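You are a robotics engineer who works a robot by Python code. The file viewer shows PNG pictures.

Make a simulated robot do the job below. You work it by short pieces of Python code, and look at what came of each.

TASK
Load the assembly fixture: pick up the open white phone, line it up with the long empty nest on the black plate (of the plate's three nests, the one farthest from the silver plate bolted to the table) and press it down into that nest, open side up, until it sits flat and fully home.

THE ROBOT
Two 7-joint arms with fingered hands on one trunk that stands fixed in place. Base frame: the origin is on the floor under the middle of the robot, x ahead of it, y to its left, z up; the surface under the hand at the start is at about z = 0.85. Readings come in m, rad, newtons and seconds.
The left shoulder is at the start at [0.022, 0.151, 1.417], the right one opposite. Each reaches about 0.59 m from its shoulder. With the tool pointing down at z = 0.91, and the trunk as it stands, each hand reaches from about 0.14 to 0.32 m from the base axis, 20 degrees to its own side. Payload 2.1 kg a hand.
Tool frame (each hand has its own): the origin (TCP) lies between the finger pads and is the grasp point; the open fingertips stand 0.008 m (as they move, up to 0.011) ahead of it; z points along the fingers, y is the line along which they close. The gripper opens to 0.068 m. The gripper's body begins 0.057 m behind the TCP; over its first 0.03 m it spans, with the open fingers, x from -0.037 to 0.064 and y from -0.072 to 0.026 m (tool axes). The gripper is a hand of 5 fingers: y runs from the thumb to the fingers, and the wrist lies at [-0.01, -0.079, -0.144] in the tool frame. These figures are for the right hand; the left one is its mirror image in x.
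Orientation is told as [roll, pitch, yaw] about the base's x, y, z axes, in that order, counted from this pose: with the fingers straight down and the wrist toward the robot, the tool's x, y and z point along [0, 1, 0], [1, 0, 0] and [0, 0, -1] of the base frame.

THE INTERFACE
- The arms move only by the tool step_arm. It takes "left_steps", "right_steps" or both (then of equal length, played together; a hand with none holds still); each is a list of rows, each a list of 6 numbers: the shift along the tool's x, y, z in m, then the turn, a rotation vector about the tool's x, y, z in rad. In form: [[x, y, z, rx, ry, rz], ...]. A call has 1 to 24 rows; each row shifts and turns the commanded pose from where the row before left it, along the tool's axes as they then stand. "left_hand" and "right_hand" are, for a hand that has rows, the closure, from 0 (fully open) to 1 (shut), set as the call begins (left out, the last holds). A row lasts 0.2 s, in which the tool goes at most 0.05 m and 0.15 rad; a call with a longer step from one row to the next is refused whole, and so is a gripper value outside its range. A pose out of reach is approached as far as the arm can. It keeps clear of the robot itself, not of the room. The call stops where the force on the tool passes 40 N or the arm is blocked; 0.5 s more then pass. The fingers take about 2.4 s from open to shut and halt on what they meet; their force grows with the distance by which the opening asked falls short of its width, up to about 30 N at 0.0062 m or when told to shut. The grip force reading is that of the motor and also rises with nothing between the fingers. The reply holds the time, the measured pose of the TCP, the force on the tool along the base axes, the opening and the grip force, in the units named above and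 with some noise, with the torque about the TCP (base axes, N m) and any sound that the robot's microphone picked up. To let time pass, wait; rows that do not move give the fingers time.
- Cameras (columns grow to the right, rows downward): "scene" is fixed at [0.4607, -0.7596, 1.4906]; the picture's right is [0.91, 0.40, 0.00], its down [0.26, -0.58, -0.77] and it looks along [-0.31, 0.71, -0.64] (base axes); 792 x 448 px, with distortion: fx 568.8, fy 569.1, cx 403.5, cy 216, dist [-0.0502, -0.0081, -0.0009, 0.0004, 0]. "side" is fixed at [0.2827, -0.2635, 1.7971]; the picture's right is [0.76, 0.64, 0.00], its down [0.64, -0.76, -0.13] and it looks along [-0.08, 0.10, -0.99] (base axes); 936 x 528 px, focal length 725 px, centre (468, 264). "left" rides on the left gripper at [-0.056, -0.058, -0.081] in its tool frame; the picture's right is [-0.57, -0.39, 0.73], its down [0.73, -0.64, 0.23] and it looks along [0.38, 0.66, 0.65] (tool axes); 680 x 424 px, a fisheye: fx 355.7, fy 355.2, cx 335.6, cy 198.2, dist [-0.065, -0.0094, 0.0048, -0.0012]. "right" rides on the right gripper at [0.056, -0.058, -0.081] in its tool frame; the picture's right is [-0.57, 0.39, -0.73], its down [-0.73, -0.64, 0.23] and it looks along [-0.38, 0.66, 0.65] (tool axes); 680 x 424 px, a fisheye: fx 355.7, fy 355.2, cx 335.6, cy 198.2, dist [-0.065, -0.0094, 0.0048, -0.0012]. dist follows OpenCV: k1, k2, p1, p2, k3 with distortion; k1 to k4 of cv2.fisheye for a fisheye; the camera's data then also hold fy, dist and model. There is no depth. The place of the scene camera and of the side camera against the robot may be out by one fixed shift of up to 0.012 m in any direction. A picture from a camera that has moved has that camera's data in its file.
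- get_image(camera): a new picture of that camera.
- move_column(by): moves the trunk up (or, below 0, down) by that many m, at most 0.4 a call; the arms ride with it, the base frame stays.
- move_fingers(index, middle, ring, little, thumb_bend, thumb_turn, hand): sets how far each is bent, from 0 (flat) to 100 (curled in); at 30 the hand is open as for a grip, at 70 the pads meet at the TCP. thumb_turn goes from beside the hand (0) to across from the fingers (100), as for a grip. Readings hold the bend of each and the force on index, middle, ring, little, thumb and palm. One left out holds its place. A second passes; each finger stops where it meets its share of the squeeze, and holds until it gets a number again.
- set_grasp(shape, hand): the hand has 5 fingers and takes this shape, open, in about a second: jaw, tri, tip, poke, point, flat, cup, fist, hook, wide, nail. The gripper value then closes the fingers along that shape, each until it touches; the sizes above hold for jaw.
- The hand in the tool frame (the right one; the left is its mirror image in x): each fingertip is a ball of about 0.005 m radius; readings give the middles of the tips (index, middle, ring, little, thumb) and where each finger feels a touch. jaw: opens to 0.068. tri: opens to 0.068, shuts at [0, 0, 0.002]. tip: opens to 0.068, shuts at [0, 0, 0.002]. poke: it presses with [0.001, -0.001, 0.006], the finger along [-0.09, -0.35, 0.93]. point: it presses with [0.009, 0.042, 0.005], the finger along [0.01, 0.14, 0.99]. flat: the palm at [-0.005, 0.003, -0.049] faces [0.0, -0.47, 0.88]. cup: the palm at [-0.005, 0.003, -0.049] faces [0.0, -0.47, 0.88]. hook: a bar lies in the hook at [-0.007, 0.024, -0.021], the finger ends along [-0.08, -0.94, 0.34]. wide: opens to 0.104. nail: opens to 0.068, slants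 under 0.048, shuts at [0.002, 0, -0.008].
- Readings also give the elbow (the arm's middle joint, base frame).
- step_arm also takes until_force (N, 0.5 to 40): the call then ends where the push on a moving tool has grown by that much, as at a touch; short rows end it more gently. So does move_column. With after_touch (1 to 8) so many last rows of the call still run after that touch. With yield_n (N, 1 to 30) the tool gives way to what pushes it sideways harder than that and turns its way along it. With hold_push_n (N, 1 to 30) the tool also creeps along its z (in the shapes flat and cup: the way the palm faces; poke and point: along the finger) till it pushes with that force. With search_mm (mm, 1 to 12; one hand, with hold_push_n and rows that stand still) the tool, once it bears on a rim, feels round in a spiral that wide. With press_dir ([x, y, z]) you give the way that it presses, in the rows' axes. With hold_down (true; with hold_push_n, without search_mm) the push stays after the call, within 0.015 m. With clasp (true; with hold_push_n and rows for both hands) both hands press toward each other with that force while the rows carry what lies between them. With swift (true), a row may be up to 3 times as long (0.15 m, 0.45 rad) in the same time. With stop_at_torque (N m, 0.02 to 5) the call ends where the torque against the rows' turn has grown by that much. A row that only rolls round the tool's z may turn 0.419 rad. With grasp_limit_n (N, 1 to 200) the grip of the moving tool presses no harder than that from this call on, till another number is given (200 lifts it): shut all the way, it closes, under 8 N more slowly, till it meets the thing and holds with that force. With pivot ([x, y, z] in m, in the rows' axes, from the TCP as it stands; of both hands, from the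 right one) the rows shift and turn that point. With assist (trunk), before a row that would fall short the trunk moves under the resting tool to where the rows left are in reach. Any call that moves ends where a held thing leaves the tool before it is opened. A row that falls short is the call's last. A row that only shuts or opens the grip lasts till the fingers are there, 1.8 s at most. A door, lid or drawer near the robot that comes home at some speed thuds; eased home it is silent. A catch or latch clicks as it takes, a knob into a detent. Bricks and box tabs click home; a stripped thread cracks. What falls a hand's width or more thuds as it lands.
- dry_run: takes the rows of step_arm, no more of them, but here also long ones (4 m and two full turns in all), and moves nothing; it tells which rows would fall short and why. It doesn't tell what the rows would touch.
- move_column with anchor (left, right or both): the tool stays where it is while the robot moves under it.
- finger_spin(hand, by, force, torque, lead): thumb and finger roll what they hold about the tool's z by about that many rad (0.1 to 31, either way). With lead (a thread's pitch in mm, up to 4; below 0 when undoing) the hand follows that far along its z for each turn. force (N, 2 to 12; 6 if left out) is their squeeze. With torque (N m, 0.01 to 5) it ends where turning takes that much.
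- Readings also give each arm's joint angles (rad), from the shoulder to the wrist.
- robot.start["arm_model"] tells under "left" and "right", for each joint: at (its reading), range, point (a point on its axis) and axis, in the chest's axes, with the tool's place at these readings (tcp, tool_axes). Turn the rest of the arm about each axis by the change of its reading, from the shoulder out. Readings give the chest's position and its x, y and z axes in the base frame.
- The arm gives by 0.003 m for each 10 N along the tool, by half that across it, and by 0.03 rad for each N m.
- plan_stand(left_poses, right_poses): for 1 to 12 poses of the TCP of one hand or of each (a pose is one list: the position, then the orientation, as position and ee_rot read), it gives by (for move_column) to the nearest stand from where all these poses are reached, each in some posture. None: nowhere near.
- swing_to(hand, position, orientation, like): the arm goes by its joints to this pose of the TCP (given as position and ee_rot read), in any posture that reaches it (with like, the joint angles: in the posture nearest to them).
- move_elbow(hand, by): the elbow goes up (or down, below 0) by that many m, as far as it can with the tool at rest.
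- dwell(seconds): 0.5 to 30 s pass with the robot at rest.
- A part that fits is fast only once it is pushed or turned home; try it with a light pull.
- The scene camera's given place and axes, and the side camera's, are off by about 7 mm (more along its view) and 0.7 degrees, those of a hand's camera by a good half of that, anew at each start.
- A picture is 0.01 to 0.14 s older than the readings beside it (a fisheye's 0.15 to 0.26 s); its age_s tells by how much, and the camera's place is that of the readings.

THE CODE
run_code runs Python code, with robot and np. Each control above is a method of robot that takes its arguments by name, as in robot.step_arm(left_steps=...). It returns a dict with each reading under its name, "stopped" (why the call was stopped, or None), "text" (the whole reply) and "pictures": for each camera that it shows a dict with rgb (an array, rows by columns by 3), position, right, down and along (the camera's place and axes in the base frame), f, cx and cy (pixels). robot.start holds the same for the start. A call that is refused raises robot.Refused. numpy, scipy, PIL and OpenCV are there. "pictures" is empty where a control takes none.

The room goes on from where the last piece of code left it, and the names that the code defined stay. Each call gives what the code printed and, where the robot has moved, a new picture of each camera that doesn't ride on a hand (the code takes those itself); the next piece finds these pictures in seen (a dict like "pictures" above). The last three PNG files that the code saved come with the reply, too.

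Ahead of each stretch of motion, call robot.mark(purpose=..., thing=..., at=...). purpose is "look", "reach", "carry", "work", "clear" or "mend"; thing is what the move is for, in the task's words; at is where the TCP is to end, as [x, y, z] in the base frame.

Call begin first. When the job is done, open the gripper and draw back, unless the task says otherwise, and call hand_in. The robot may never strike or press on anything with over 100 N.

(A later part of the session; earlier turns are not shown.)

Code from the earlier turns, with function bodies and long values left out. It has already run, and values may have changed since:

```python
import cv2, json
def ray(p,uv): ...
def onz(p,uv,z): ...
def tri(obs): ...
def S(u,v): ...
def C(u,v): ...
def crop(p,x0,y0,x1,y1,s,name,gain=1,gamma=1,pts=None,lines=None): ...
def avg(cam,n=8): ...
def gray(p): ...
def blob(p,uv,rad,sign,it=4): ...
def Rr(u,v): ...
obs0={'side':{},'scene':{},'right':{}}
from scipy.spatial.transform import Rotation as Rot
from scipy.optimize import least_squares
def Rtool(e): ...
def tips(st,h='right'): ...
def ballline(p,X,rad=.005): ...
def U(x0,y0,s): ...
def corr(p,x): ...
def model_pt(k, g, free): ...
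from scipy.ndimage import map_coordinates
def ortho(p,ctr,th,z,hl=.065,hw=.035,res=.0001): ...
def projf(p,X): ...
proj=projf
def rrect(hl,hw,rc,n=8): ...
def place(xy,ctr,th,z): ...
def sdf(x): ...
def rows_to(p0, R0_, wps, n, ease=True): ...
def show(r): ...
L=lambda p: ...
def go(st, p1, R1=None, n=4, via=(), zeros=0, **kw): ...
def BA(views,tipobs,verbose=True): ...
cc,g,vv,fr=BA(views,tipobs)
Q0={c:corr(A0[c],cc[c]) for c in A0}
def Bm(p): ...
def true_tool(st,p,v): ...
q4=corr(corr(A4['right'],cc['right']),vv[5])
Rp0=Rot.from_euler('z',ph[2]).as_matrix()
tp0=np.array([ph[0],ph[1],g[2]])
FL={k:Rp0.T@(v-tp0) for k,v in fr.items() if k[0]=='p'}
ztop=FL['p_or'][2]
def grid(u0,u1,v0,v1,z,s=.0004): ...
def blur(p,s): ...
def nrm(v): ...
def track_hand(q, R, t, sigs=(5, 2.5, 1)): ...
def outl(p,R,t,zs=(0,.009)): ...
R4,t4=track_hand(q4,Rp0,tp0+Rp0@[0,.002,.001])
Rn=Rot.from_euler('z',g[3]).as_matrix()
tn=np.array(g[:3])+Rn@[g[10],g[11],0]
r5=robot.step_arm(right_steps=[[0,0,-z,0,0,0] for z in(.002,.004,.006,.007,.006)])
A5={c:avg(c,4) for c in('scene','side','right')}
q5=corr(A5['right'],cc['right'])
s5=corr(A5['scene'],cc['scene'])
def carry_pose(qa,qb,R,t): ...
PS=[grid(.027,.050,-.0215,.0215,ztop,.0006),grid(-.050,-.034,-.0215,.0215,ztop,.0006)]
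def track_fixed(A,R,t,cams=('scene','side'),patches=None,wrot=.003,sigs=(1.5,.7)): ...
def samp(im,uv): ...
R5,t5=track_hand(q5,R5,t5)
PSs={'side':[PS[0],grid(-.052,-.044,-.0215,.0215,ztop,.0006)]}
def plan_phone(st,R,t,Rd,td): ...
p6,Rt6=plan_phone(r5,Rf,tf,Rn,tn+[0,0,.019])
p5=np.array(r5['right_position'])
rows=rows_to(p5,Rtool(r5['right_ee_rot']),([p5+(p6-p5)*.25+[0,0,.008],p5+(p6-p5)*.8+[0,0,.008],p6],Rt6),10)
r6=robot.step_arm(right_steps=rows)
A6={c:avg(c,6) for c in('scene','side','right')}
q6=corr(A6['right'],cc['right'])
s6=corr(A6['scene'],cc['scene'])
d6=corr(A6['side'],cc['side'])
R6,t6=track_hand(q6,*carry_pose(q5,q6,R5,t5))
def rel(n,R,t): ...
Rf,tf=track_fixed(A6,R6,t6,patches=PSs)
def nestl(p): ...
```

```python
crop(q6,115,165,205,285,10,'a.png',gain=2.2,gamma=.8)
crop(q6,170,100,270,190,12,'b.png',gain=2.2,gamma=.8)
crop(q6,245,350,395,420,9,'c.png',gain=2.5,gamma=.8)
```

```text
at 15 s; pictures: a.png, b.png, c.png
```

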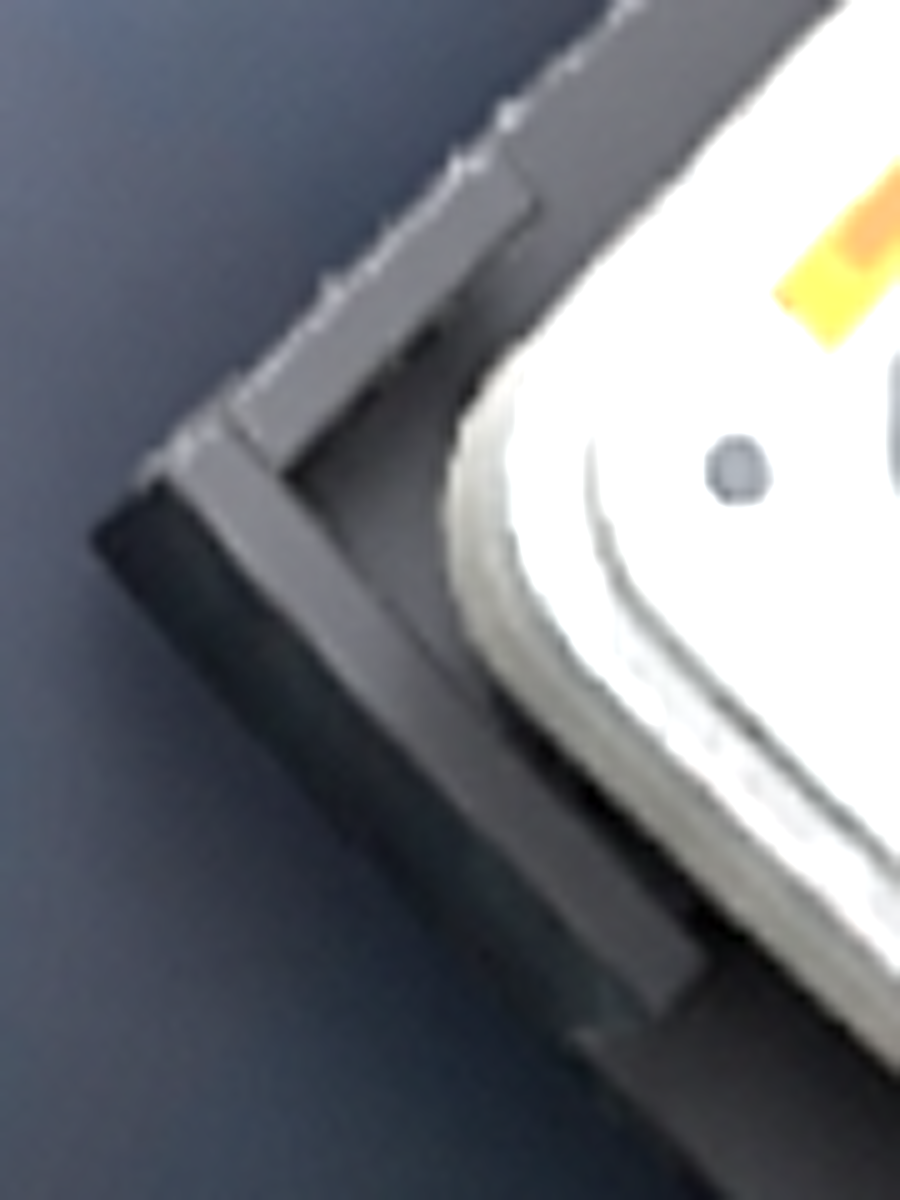

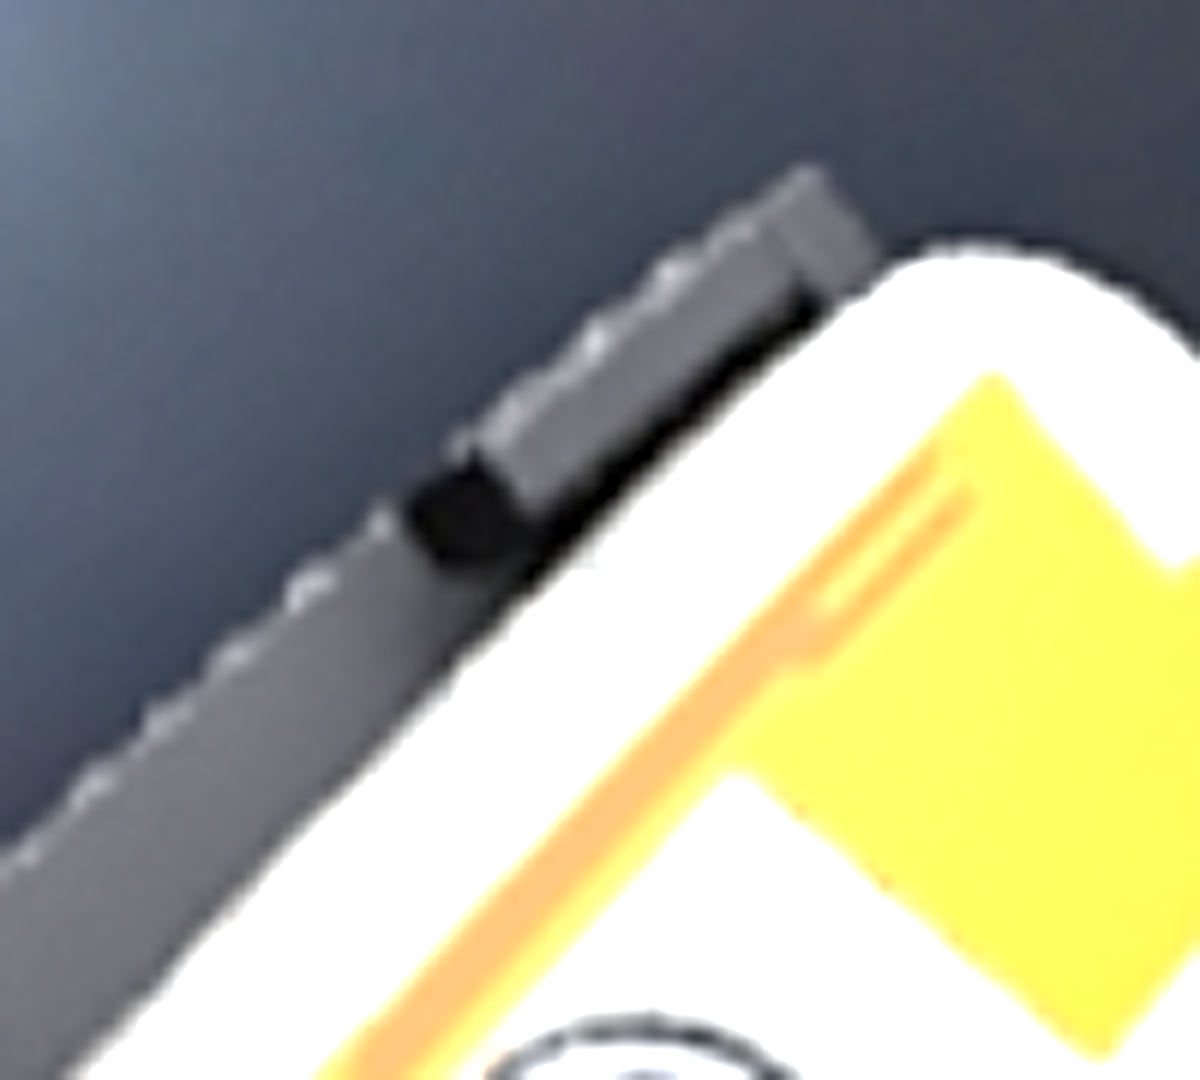

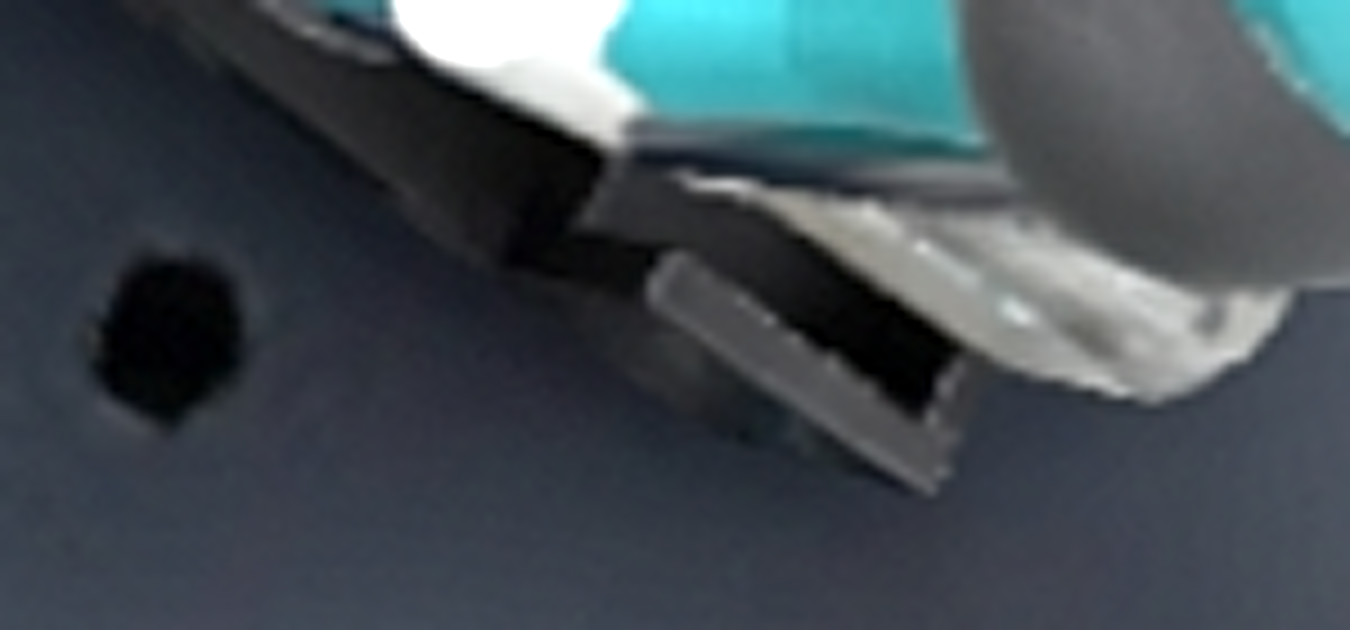

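```python
a=U(115,165,10);b=U(170,100,12);c=U(245,350,9);d=U(120,64,4)
o6=dict(nRt=a(160,462),nRb=b(812,160),nLt=c(938,499),hL1=c(170,338),hR1=d(207,1007),hR2=d(50,1225),hRm1=d(782,306))
def pnp(q,o,pts=None):
    ks=list(o);X=np.array([(pts[k] if pts and k in pts else model_pt(k,g,fr)) for k in ks]);uv=np.array([o[k] for k in ks])
    s=least_squares(lambda x:np.r_[((proj(corr(q,x),X)-uv)/.4).ravel(),x/np.r_[[.002]*3,[.006]*3]],np.zeros(6),x_scale=.001)
    print('pnp',s.x,dict(zip(ks,(s.fun[:-6].reshape(-1,2)*.4).round(1).tolist())))
    return corr(q,s.x)
q6b=pnp(q6,o6)
R6b,t6b=carry_pose(q6,q6b,R6,t6);rel('hand pnp',R6b,t6b)
for n,uv in dict(inRt=a(280,472),inRb=b(815,290),inLt=c(920,420),endRt=a(710,958),endRt2=a(538,208),endRb=b(530,515),endLt=c(680,248),**o6).items():
    print(n,(Rn.T@(onz(q6b,uv,g[2]+(g[9] if n[0]!='h' else 0))[0]-tn)*1000).round(2))
# robust fixed-camera check with high-passed pictures
blur0=blur
def blur(p,s):
    im=np.log(p['rgb'].astype(np.float32)+25);return cv2.GaussianBlur(im,(0,0),s)-cv2.GaussianBlur(im,(0,0),s*2+2)
PS2={'side':[grid(.010,.052,-.0225,.0225,ztop,.0006)],'scene':[grid(.018,.050,-.0215,.0215,ztop,.0006),PS[1]]}
Rf,tf=track_fixed(A6,R6b,t6b,patches=PS2,wrot=1);rel('fixed free',Rf,tf)
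Rf,tf=track_fixed(A6,R6b,t6b,patches=PS2);rel('fixed',Rf,tf)
Rh,th=track_hand(q6b,R6b,t6b,sigs=(2,1));rel('hand hp',Rh,th)
crop(q6b,120,64,480,424,4,'b.png',gain=1.2,gamma=.6,lines=outl(q6b,Rh,th)+nestl(q6b))
```

```text
pnp [-0.0003  0.0008  0.0003  0.003  -0.0025  0.0016] {'nRt': [-0.6, -0.2], 'nRb': [-0.3, -0.5], 'nLt': [-0.6, -0.5], 'hL1': [0.3, -0.1], 'hR1': [0.7, -0.1], 'hR2': [-0.1, 0.4], 'hRm1': [0.5, 0.8]}
hand pnp mm [-0.47  0.04 19.16] deg [0.3  0.49 2.09]
inRt [52.23 23.22 13.92]
inRb [ 51.87 -23.09  13.92]
inLt [-51.93  23.2   13.92]
endRt [33.1  23.48 13.92]
endRt2 [52.27 11.46 13.92]
endRb [ 52.38 -10.68  13.92]
endLt [-33.6   23.17  13.92]
nRt [54.98 25.87 13.92]
nRb [ 54.94 -25.94  13.92]
nLt [-55.65  26.01  13.92]
hL1 [-23.66  37.27   0.  ]
hR1 [21.97 37.37  0.  ]
hR2 [21.84 62.03  0.  ]
hRm1 [ 22.24 -62.87   0.  ]
[np.float64(0.37), np.float64(0.41), np.float64(0.41)]
fixed free mm [-0.    0.   18.71] deg [ 0.42 -0.    1.69]
[np.float64(0.37), np.float64(0.41), np.float64(0.41)]
fixed mm [-0.06 -0.1  18.84] deg [0.35 0.28 1.89]
track rms 0.261
hand hp mm [-0.43 -0.05 19.06] deg [0.11 0.3  2.11]
at 15 s; pictures: b.png
```

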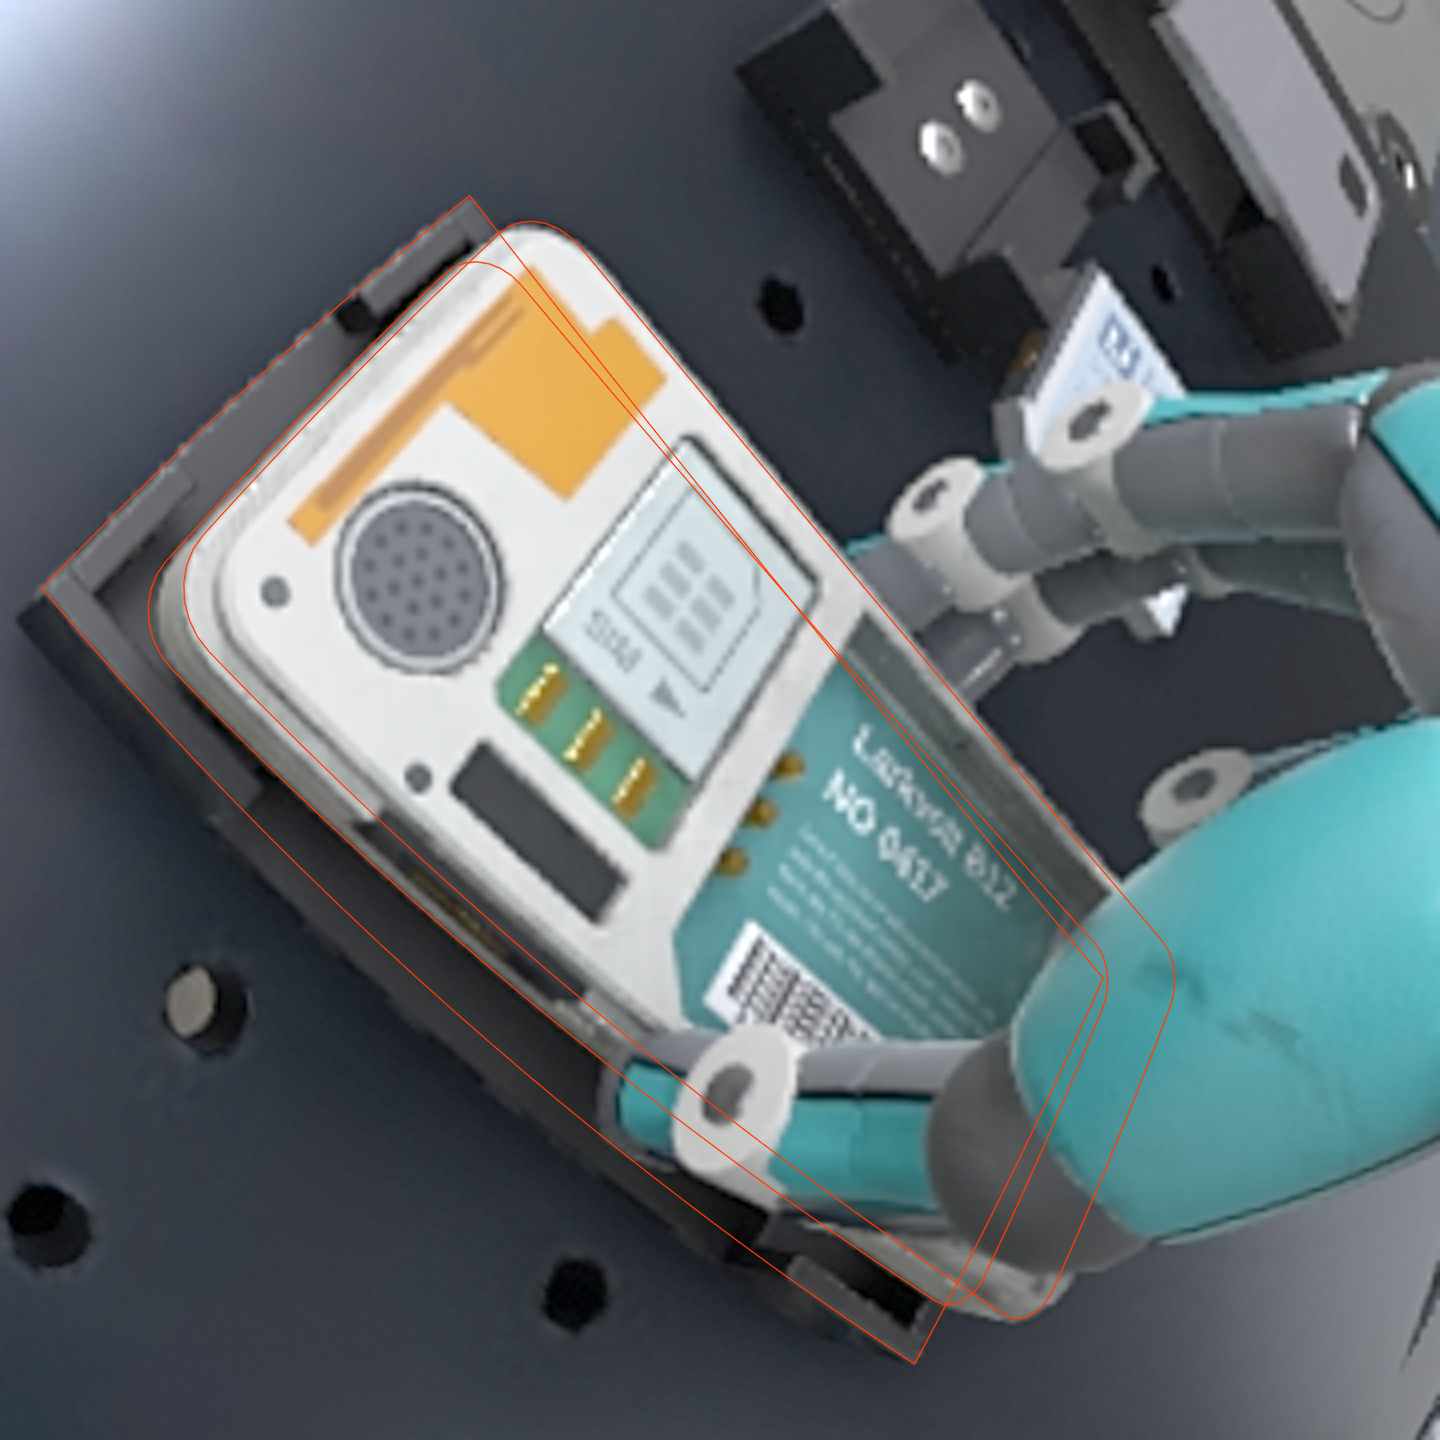

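```python
Re=Rn@Rot.from_rotvec(np.radians([.25,.3,2.0])).as_matrix();te=tn+Rn@[-.0003,-.00005,.019]
p7,Rt7=plan_phone(r6,Re,te,Rn,tn+[0,0,.0153])
robot.mark(purpose='carry',thing='open white phone',at=[float(x) for x in p7])
r7=go(r6,p7,Rt7,n=3,until_force=3)
XF={k:onz(q6b,uv,g[2]+(g[9] if k[0]=='n' else 0))[0] for k,uv in o6.items()}
def locate(q):
    I0=blur(q6b,.8);I1=blur(q,.8);o={}
    for k,X0 in XF.items():
        if k[0]=='h': G=grid(-.005,.005,-.005,.005,0,.0003)
        else:
            G=grid(-.0025,.008,-.0015,.0028,0,.0002);G=np.r_[G,G[:,[1,0,2]]]*[-1 if k[1]=='R' else 1,-1 if k[2]=='t' else 1,1]
            if k=='nRb': G=G[(G[:,0]>-.002)]
            if k=='nLt': G=G[(G[:,1]>-.003)]
        X=X0+G@Rn.T;T_=nrm(samp(I0,proj(q6b,X)));u=proj(q,X)
        f=lambda d_:(nrm(samp(I1,u+d_))-T_).ravel()
        best=min(((np.mean(f(np.array([i,j]))**2),i,j) for i in range(-8,9) for j in range(-8,9)))
        s=least_squares(f,np.array(best[1:],float)+.01,loss='soft_l1',f_scale=.3)
        e=np.sqrt(np.mean(s.fun**2))
        if e<.75: o[k]=proj(q,X0)[0]+s.x
        else: print('skip',k,e)
    return pnp(q,o,XF)
def measure(qprev,Rprev,tprev,n=5):
    A={c:avg(c,n) for c in('scene','side','right')}
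    q=locate(corr(A['right'],cc['right']))
    Rh,th=track_hand(q,*carry_pose(qprev,q,Rprev,tprev),sigs=(4,2,1));rel('hand',Rh,th)
    Rf,tf=track_fixed(A,Rh,th,patches=PS2,wrot=1);rel('fixed free',Rf,tf)
    Rf,tf=track_fixed(A,Rh,th,patches=PS2);rel('fixed',Rf,tf)
    crop(q,110,64,470,424,4,'b.png',gain=1.2,gamma=.6)
    crop(A['scene'],275,305,395,405,10,'a.png',gain=1.2,gamma=.6)
    crop(A['side'],275,365,395,455,10,'c.png',gain=1.2,gamma=.6)
    return A,q,Rh,th
A7,q7,R7,t7=measure(q6b,Rh,th)
```

```text
stopped None t 15.5
  right_position [0.2043, -0.4158, 0.9193]
  right_ee_rot [0.014, 0.061, -0.799]
  right_force [0.4, 0.0, -1.0]
  right_torque [0.01, 0.02, -0.01]
  right_width 0.0306
  right_grasp_force 20.1
  right_shape tri
  right_bend [49.0, 49.0, 100.0, 100.0, 53.0, 100.0]
  right_finger forces [9.3, 8.8, 0.0, 0.0, 19.1, 0.0]
  right_fingertips [[0.0049, 0.0222, 0.0031], [-0.0033, 0.0224, 0.0023], [-0.0171, -0.0028, -0.0444], [-0.0238, -0.0023, -0.0473], [0.0002, -0.0267, 0.0014]]
  right_touch [[0.0052, 0.0207, 0.0034], [-0.0042, 0.0194, 0.0029], None, None, [0.0002, -0.024, 0.0028]]
  right_joint angles [-0.386, 0.497, 0.744, 1.878, 0.475, -1.246, 0.365]
  right_elbow [-0.0273, -0.2713, 1.0418]
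scene [0. 0. 0.] [0. 0. 0.]
side [0. 0. 0.] [0. 0. 0.]
right [0. 0. 0.] [0. 0. 0.]
pnp [ 0.0008  0.0012 -0.0009  0.0103 -0.0051 -0.0025] {'nRt': [0.0, -0.2], 'nRb': [0.1, 0.2], 'nLt': [-0.3, -0.1], 'hL1': [0.0, 0.1], 'hR1': [0.1, 0.5], 'hR2': [0.0, -0.1], 'hRm1': [-0.1, -0.5]}
track rms 0.263
hand mm [ 0.23 -0.54 16.51] deg [ 0.05 -0.41 -0.05]
[np.float64(0.3), np.float64(0.46), np.float64(0.41)]
fixed free mm [ 0.2  -0.85 15.27] deg [ 0.39 -0.08 -0.85]
[np.float64(0.3), np.float64(0.46), np.float64(0.41)]
fixed mm [ 0.21 -0.93 15.31] deg [ 0.14 -0.1  -0.77]
at 16 s; pictures: scene, side, b.png, a.png, c.png
```

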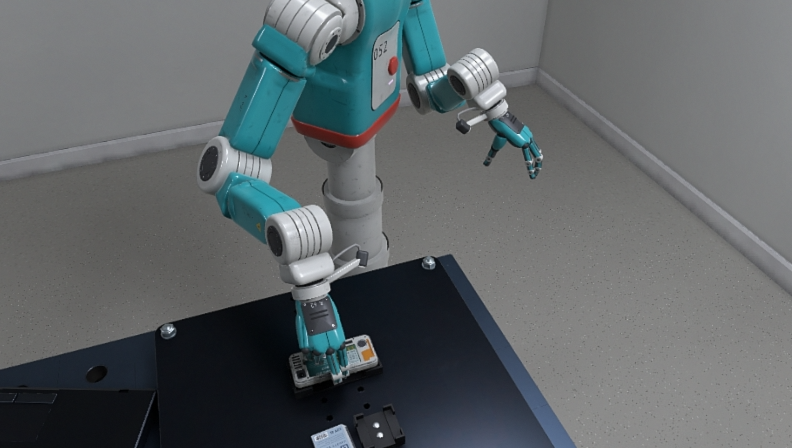

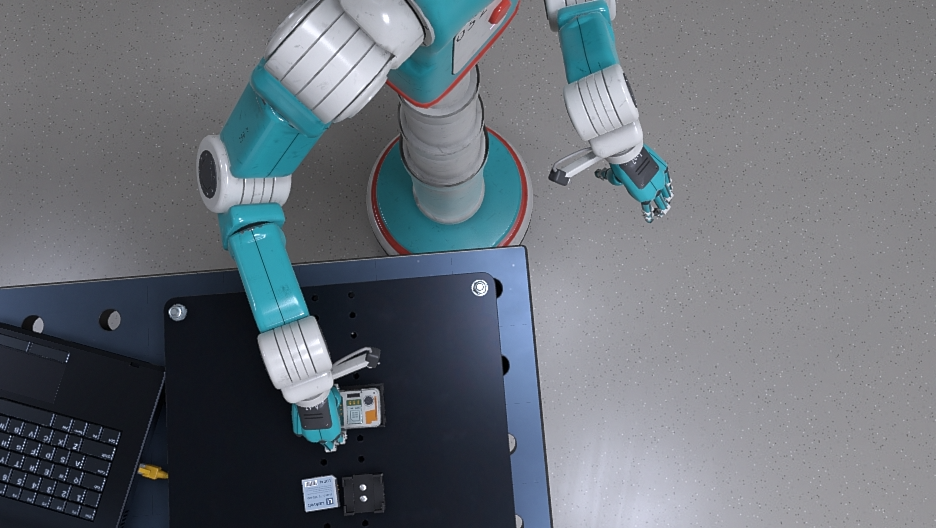

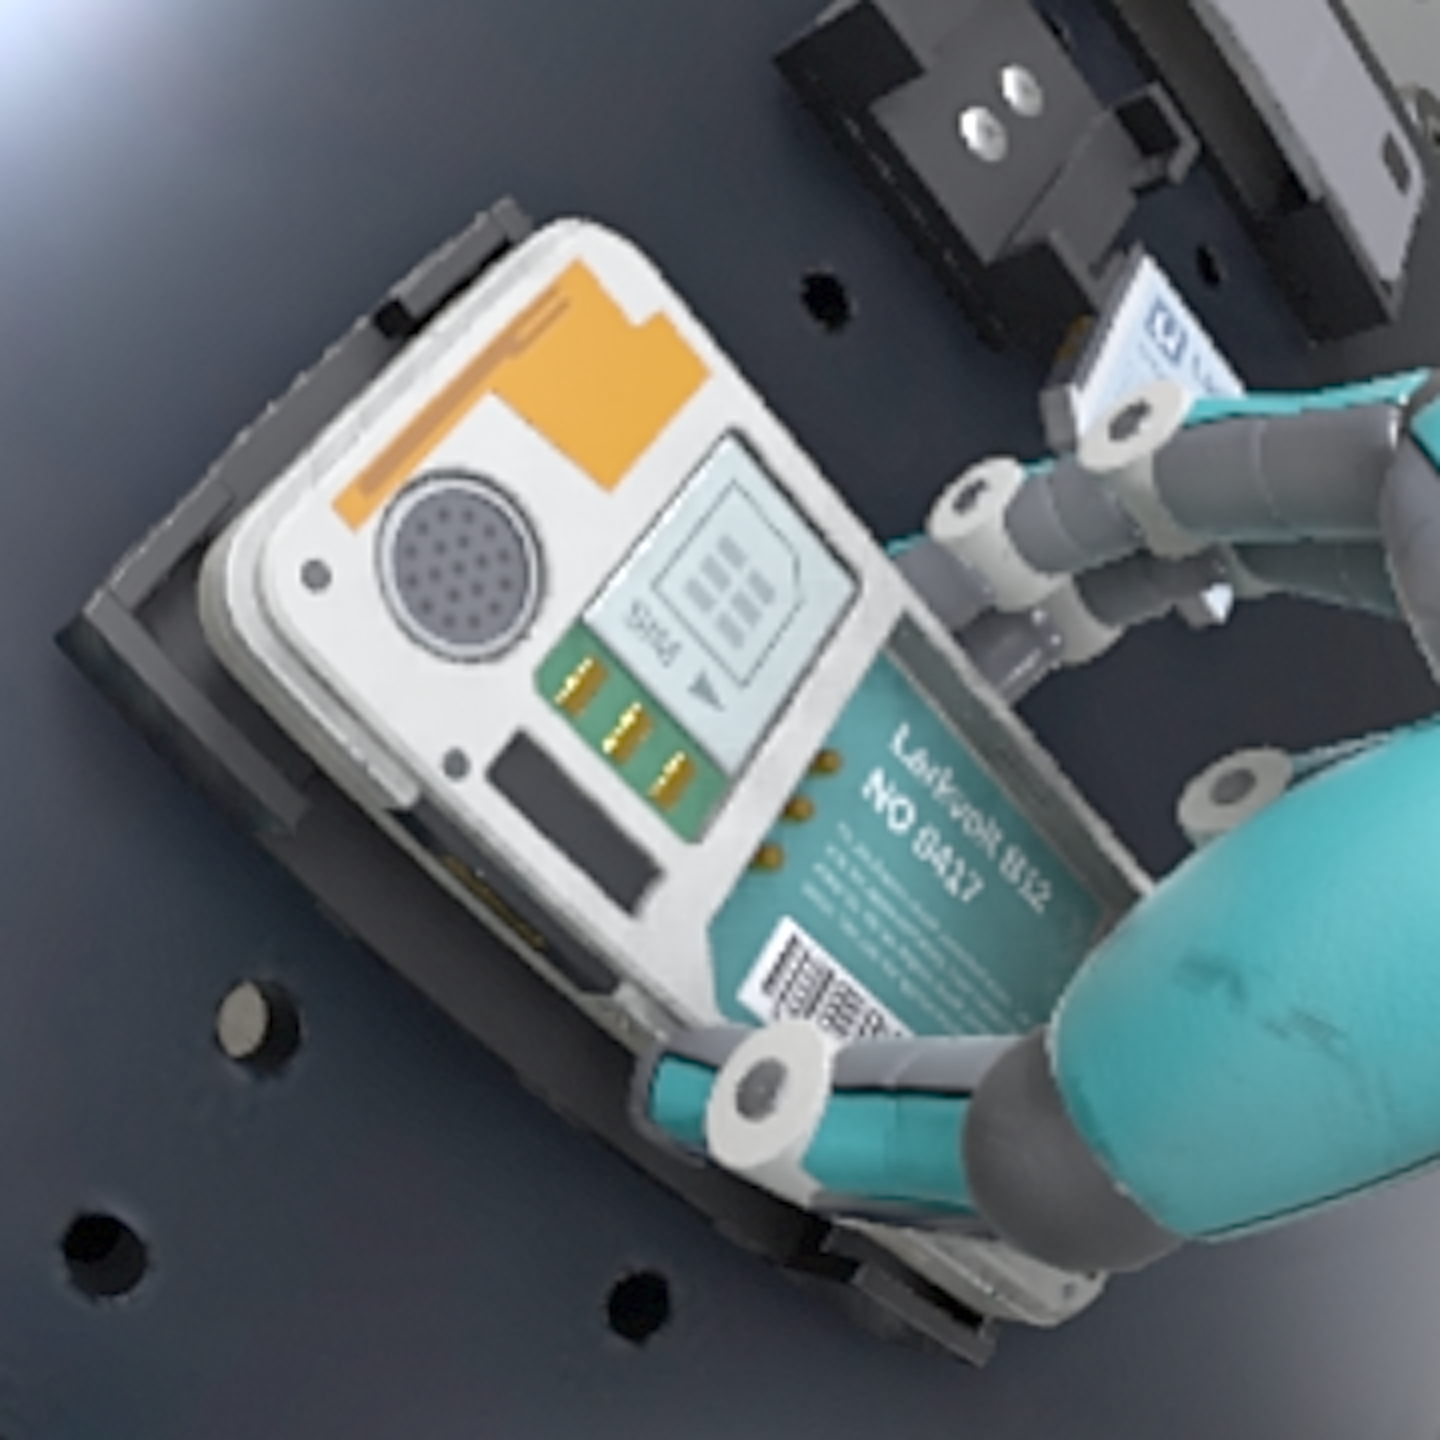

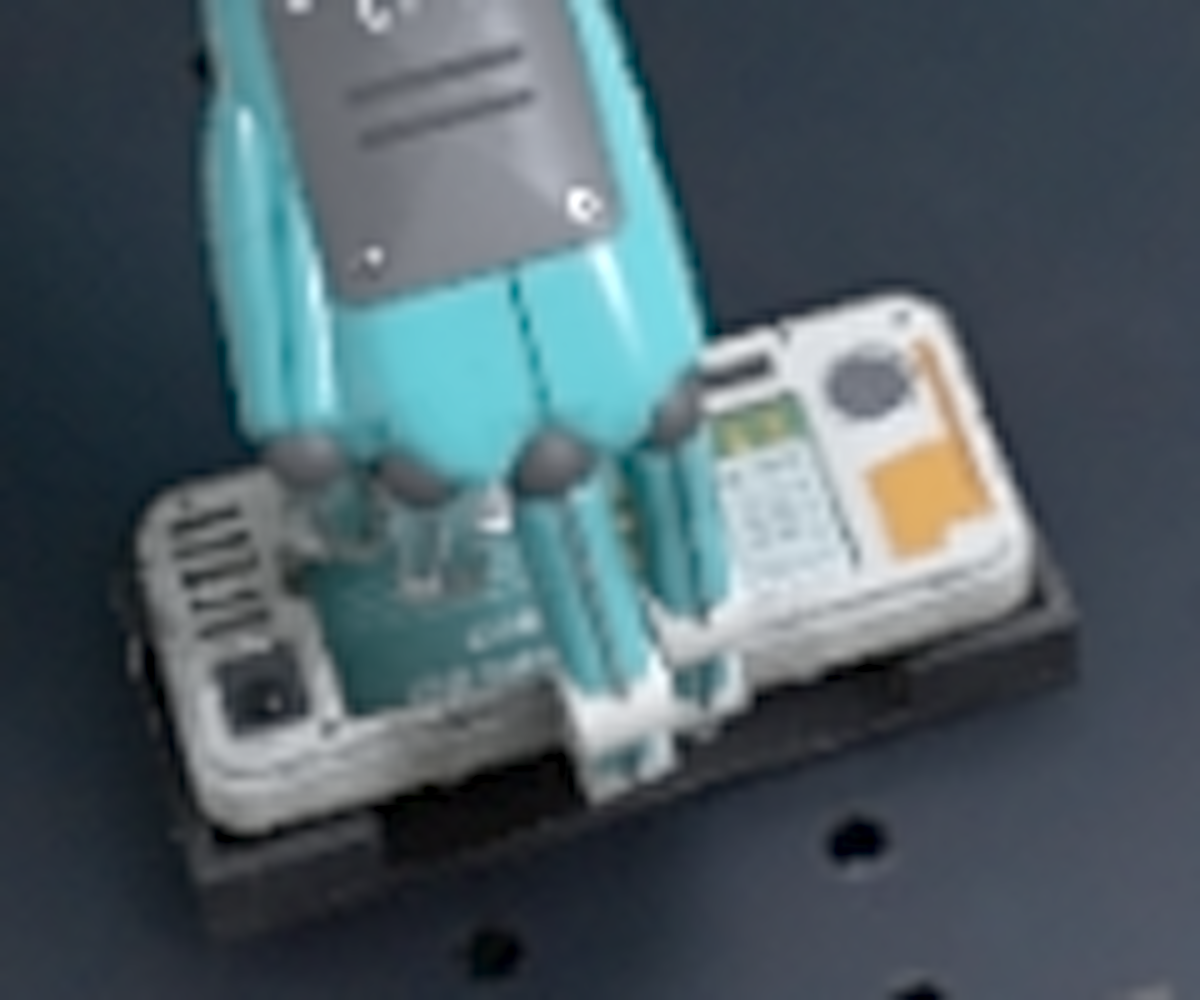

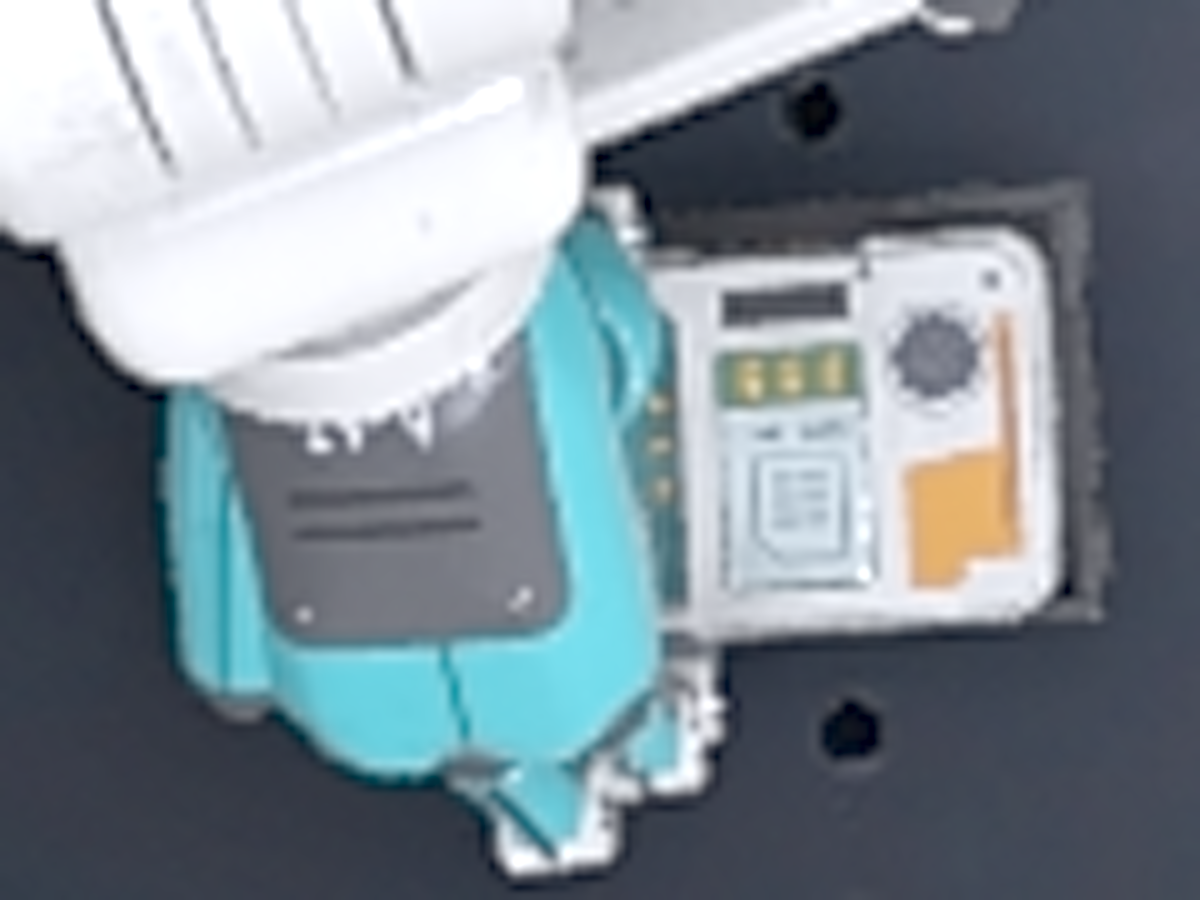

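```python
import time
time.sleep(.5)
A7,q7,R7,t7=measure(q7,R7,t7)
print({c:A7[c]['age_s'] for c in A7})
```

```text
scene [0. 0. 0.] [0. 0. 0.]
side [0. 0. 0.] [0. 0. 0.]
right [0. 0. 0.] [0. 0. 0.]
pnp [ 0.0008  0.0012 -0.0009  0.0103 -0.0052 -0.0025] {'nRt': [0.0, -0.2], 'nRb': [0.1, 0.2], 'nLt': [-0.2, -0.1], 'hL1': [0.0, 0.0], 'hR1': [0.1, 0.5], 'hR2': [0.1, -0.1], 'hRm1': [-0.1, -0.5]}
track rms 0.263
hand mm [ 0.23 -0.54 16.51] deg [ 0.05 -0.41 -0.05]
[np.float64(0.3), np.float64(0.46), np.float64(0.41)]
fixed free mm [ 0.2  -0.85 15.27] deg [ 0.4  -0.09 -0.86]
[np.float64(0.3), np.float64(0.46), np.float64(0.41)]
fixed mm [ 0.21 -0.93 15.31] deg [ 0.14 -0.11 -0.78]
{'scene': 0.016, 'side': 0.036, 'right': 0.19}
at 16 s; pictures: b.png, a.png, c.png
```

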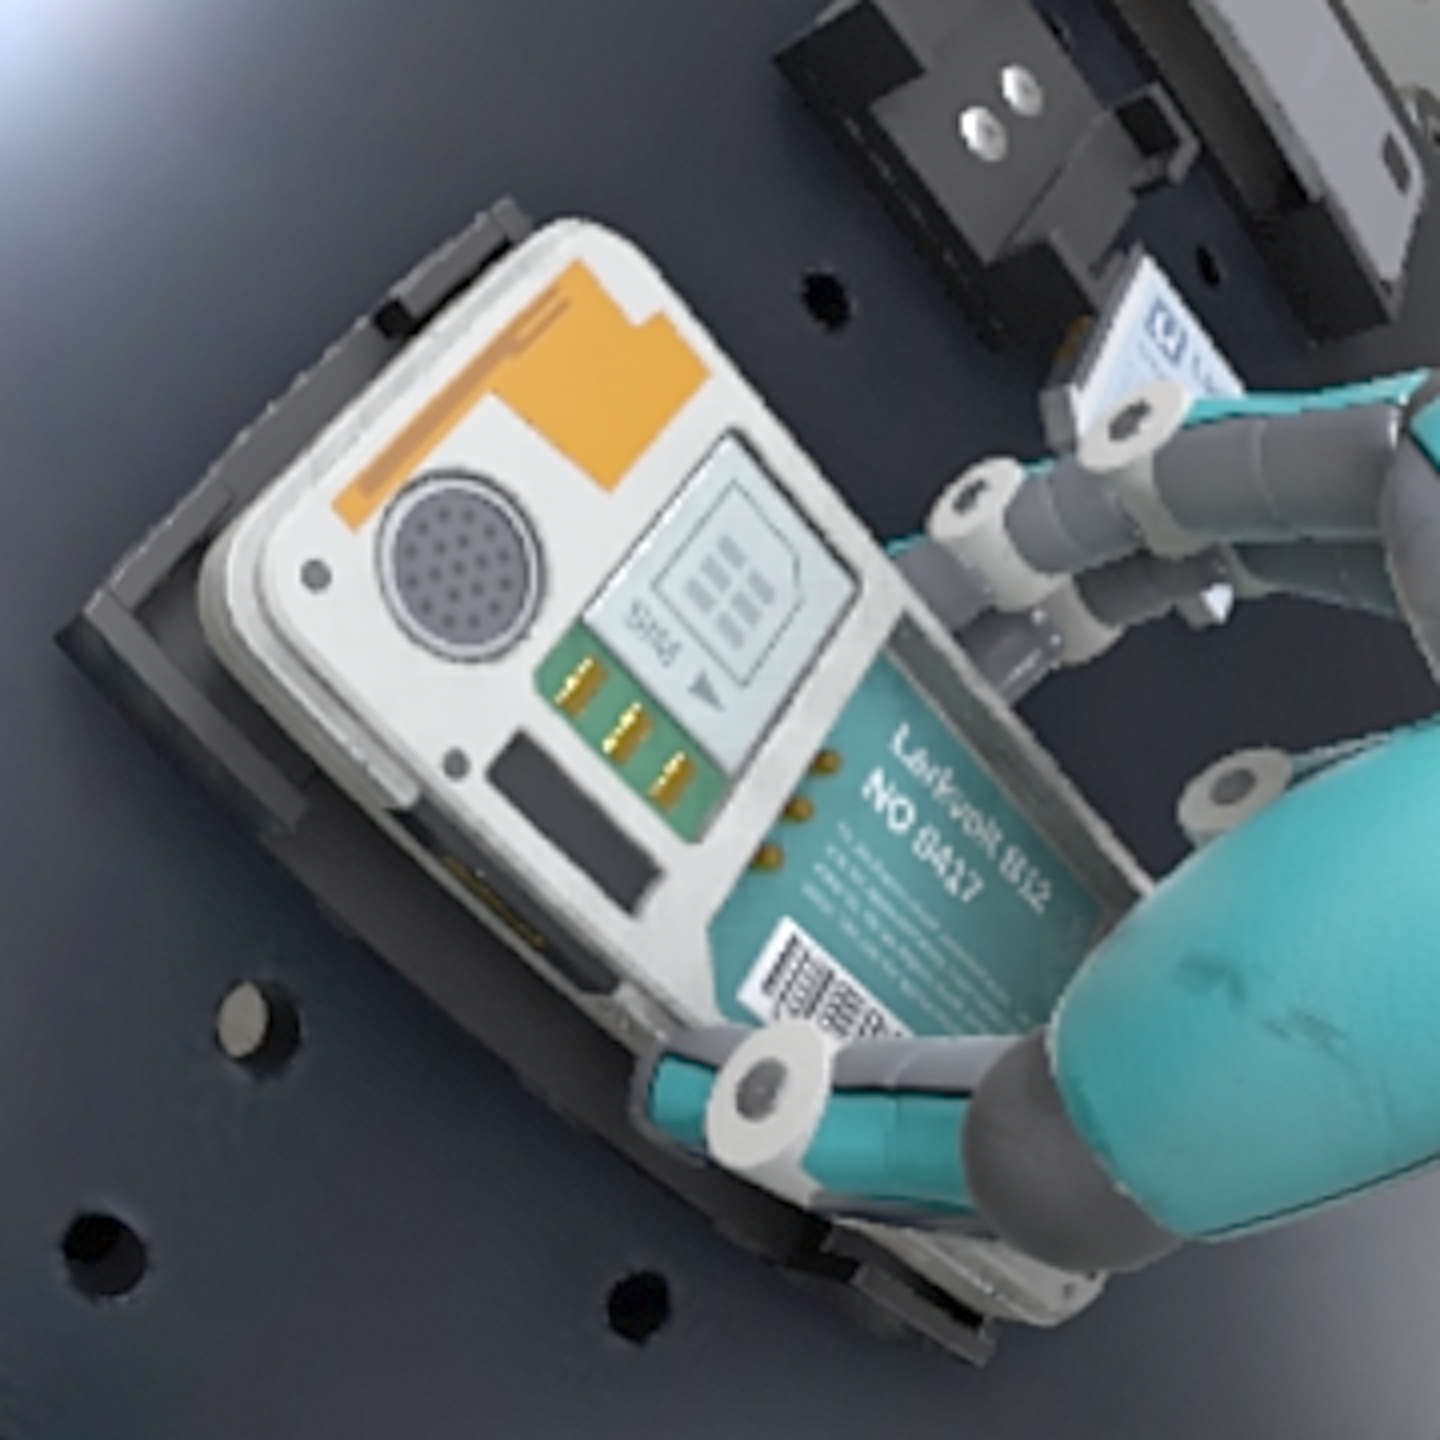

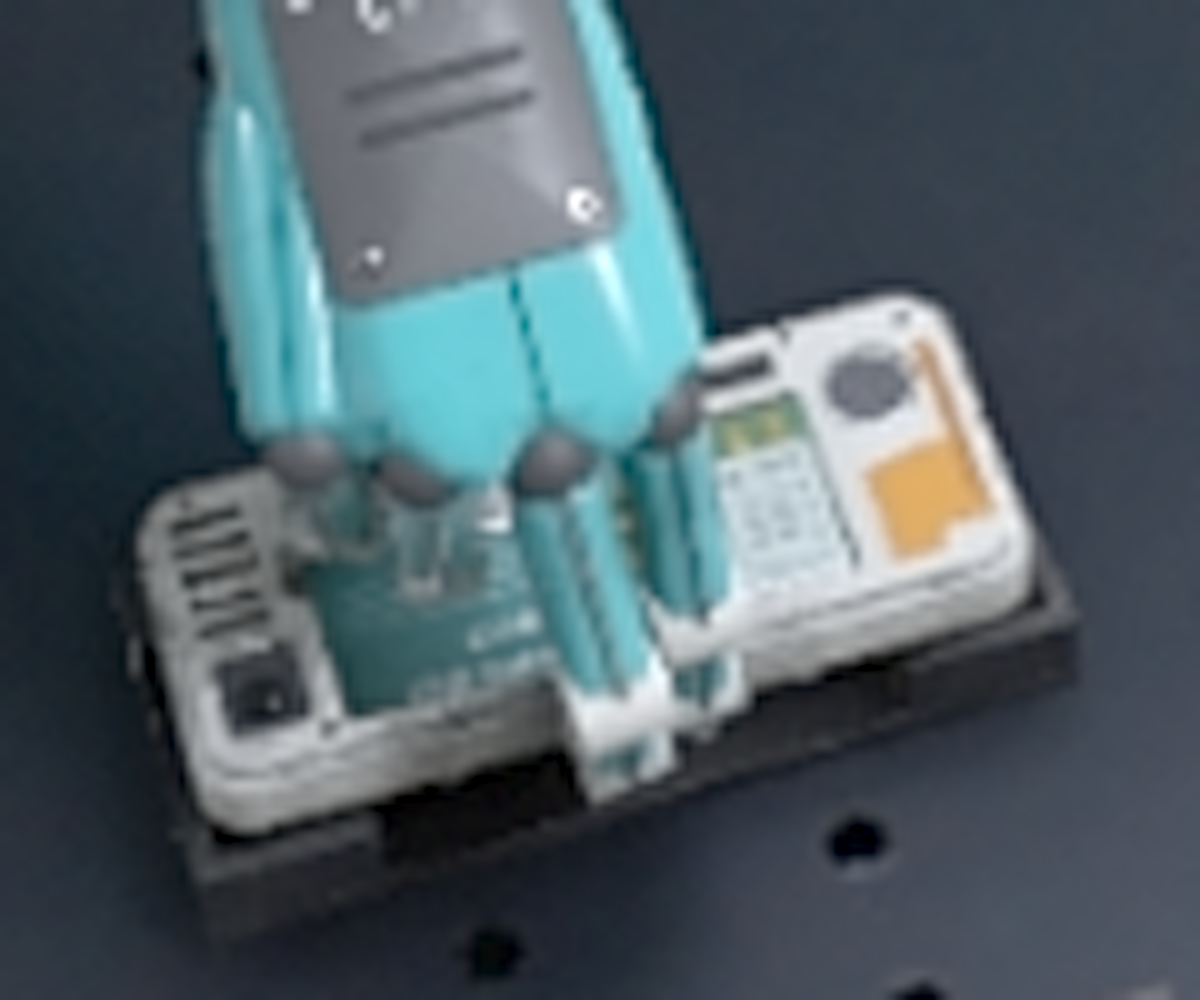

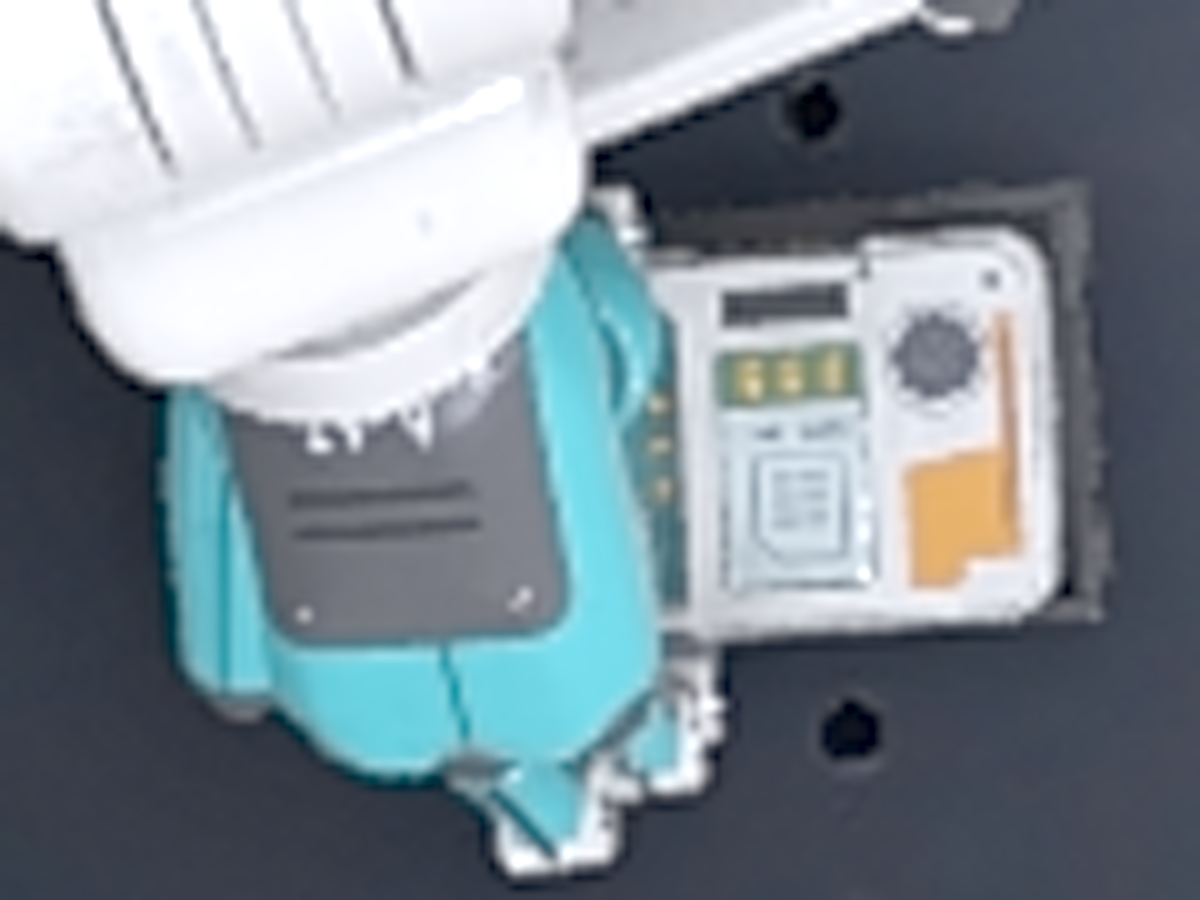

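```python
Re=Rn@Rot.from_rotvec(np.radians([.1,-.2,-.8])).as_matrix();te=tn+Rn@[.0001,-.0009,.0153]
p8,Rt8=plan_phone(r7,Re,te,Rn,tn+[0,0,.0147])
r8=go(r7,p8,Rt8,n=1,zeros=2)
A8,q8,R8,t8=measure(q7,R7,t7)
```

```text
stopped None t 16.4
  right_position [0.2034, -0.4148, 0.9176]
  right_ee_rot [0.011, 0.055, -0.792]
  right_force [-0.8, -0.3, -0.9]
  right_mean force [-0.3, 0.08, -0.5]
  right_torque [-0.03, 0.02, 0.03]
  right_width 0.0307
  right_grasp_force 19.4
  right_shape tri
  right_bend [49.0, 49.0, 100.0, 100.0, 53.0, 100.0]
  right_finger forces [9.8, 8.9, 0.0, 0.0, 19.6, 0.1]
  right_fingertips [[0.0049, 0.0222, 0.0031], [-0.0033, 0.0224, 0.0023], [-0.0171, -0.0028, -0.0444], [-0.0238, -0.0023, -0.0473], [0.0, -0.0255, 0.0014]]
  right_touch [[0.0043, 0.0198, 0.0032], [-0.0034, 0.02, 0.0036], None, None, [-0.0002, -0.0233, 0.0033]]
  right_joint angles [-0.394, 0.489, 0.742, 1.887, 0.471, -1.234, 0.36]
  right_elbow [-0.0313, -0.2673, 1.0414]
scene [0. 0. 0.] [0. 0. 0.]
side [0. 0. 0.] [0. 0. 0.]
right [0. 0. 0.] [0. 0. 0.]
skip nLt 0.7693451030008737
pnp [-0.0002  0.0009 -0.0006  0.0006 -0.0004 -0.0006] {'nRt': [-0.0, -0.2], 'nRb': [-0.0, 0.1], 'hL1': [-0.1, -0.1], 'hR1': [0.3, 0.5], 'hR2': [-0.2, -0.2], 'hRm1': [-0.0, -0.2]}
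track rms 0.259
hand mm [ 0.29  1.06 14.43] deg [-0.17  0.01 -0.21]
[np.float64(0.3), np.float64(0.43), np.float64(0.4)]
fixed free mm [ 0.49  0.7  13.98] deg [ 0.08  0.05 -0.71]
[np.float64(0.3), np.float64(0.43), np.float64(0.4)]
fixed mm [ 0.48  0.62 14.05] deg [-0.1   0.13 -0.6 ]
at 16 s; pictures: scene, side, b.png, a.png, c.png
```

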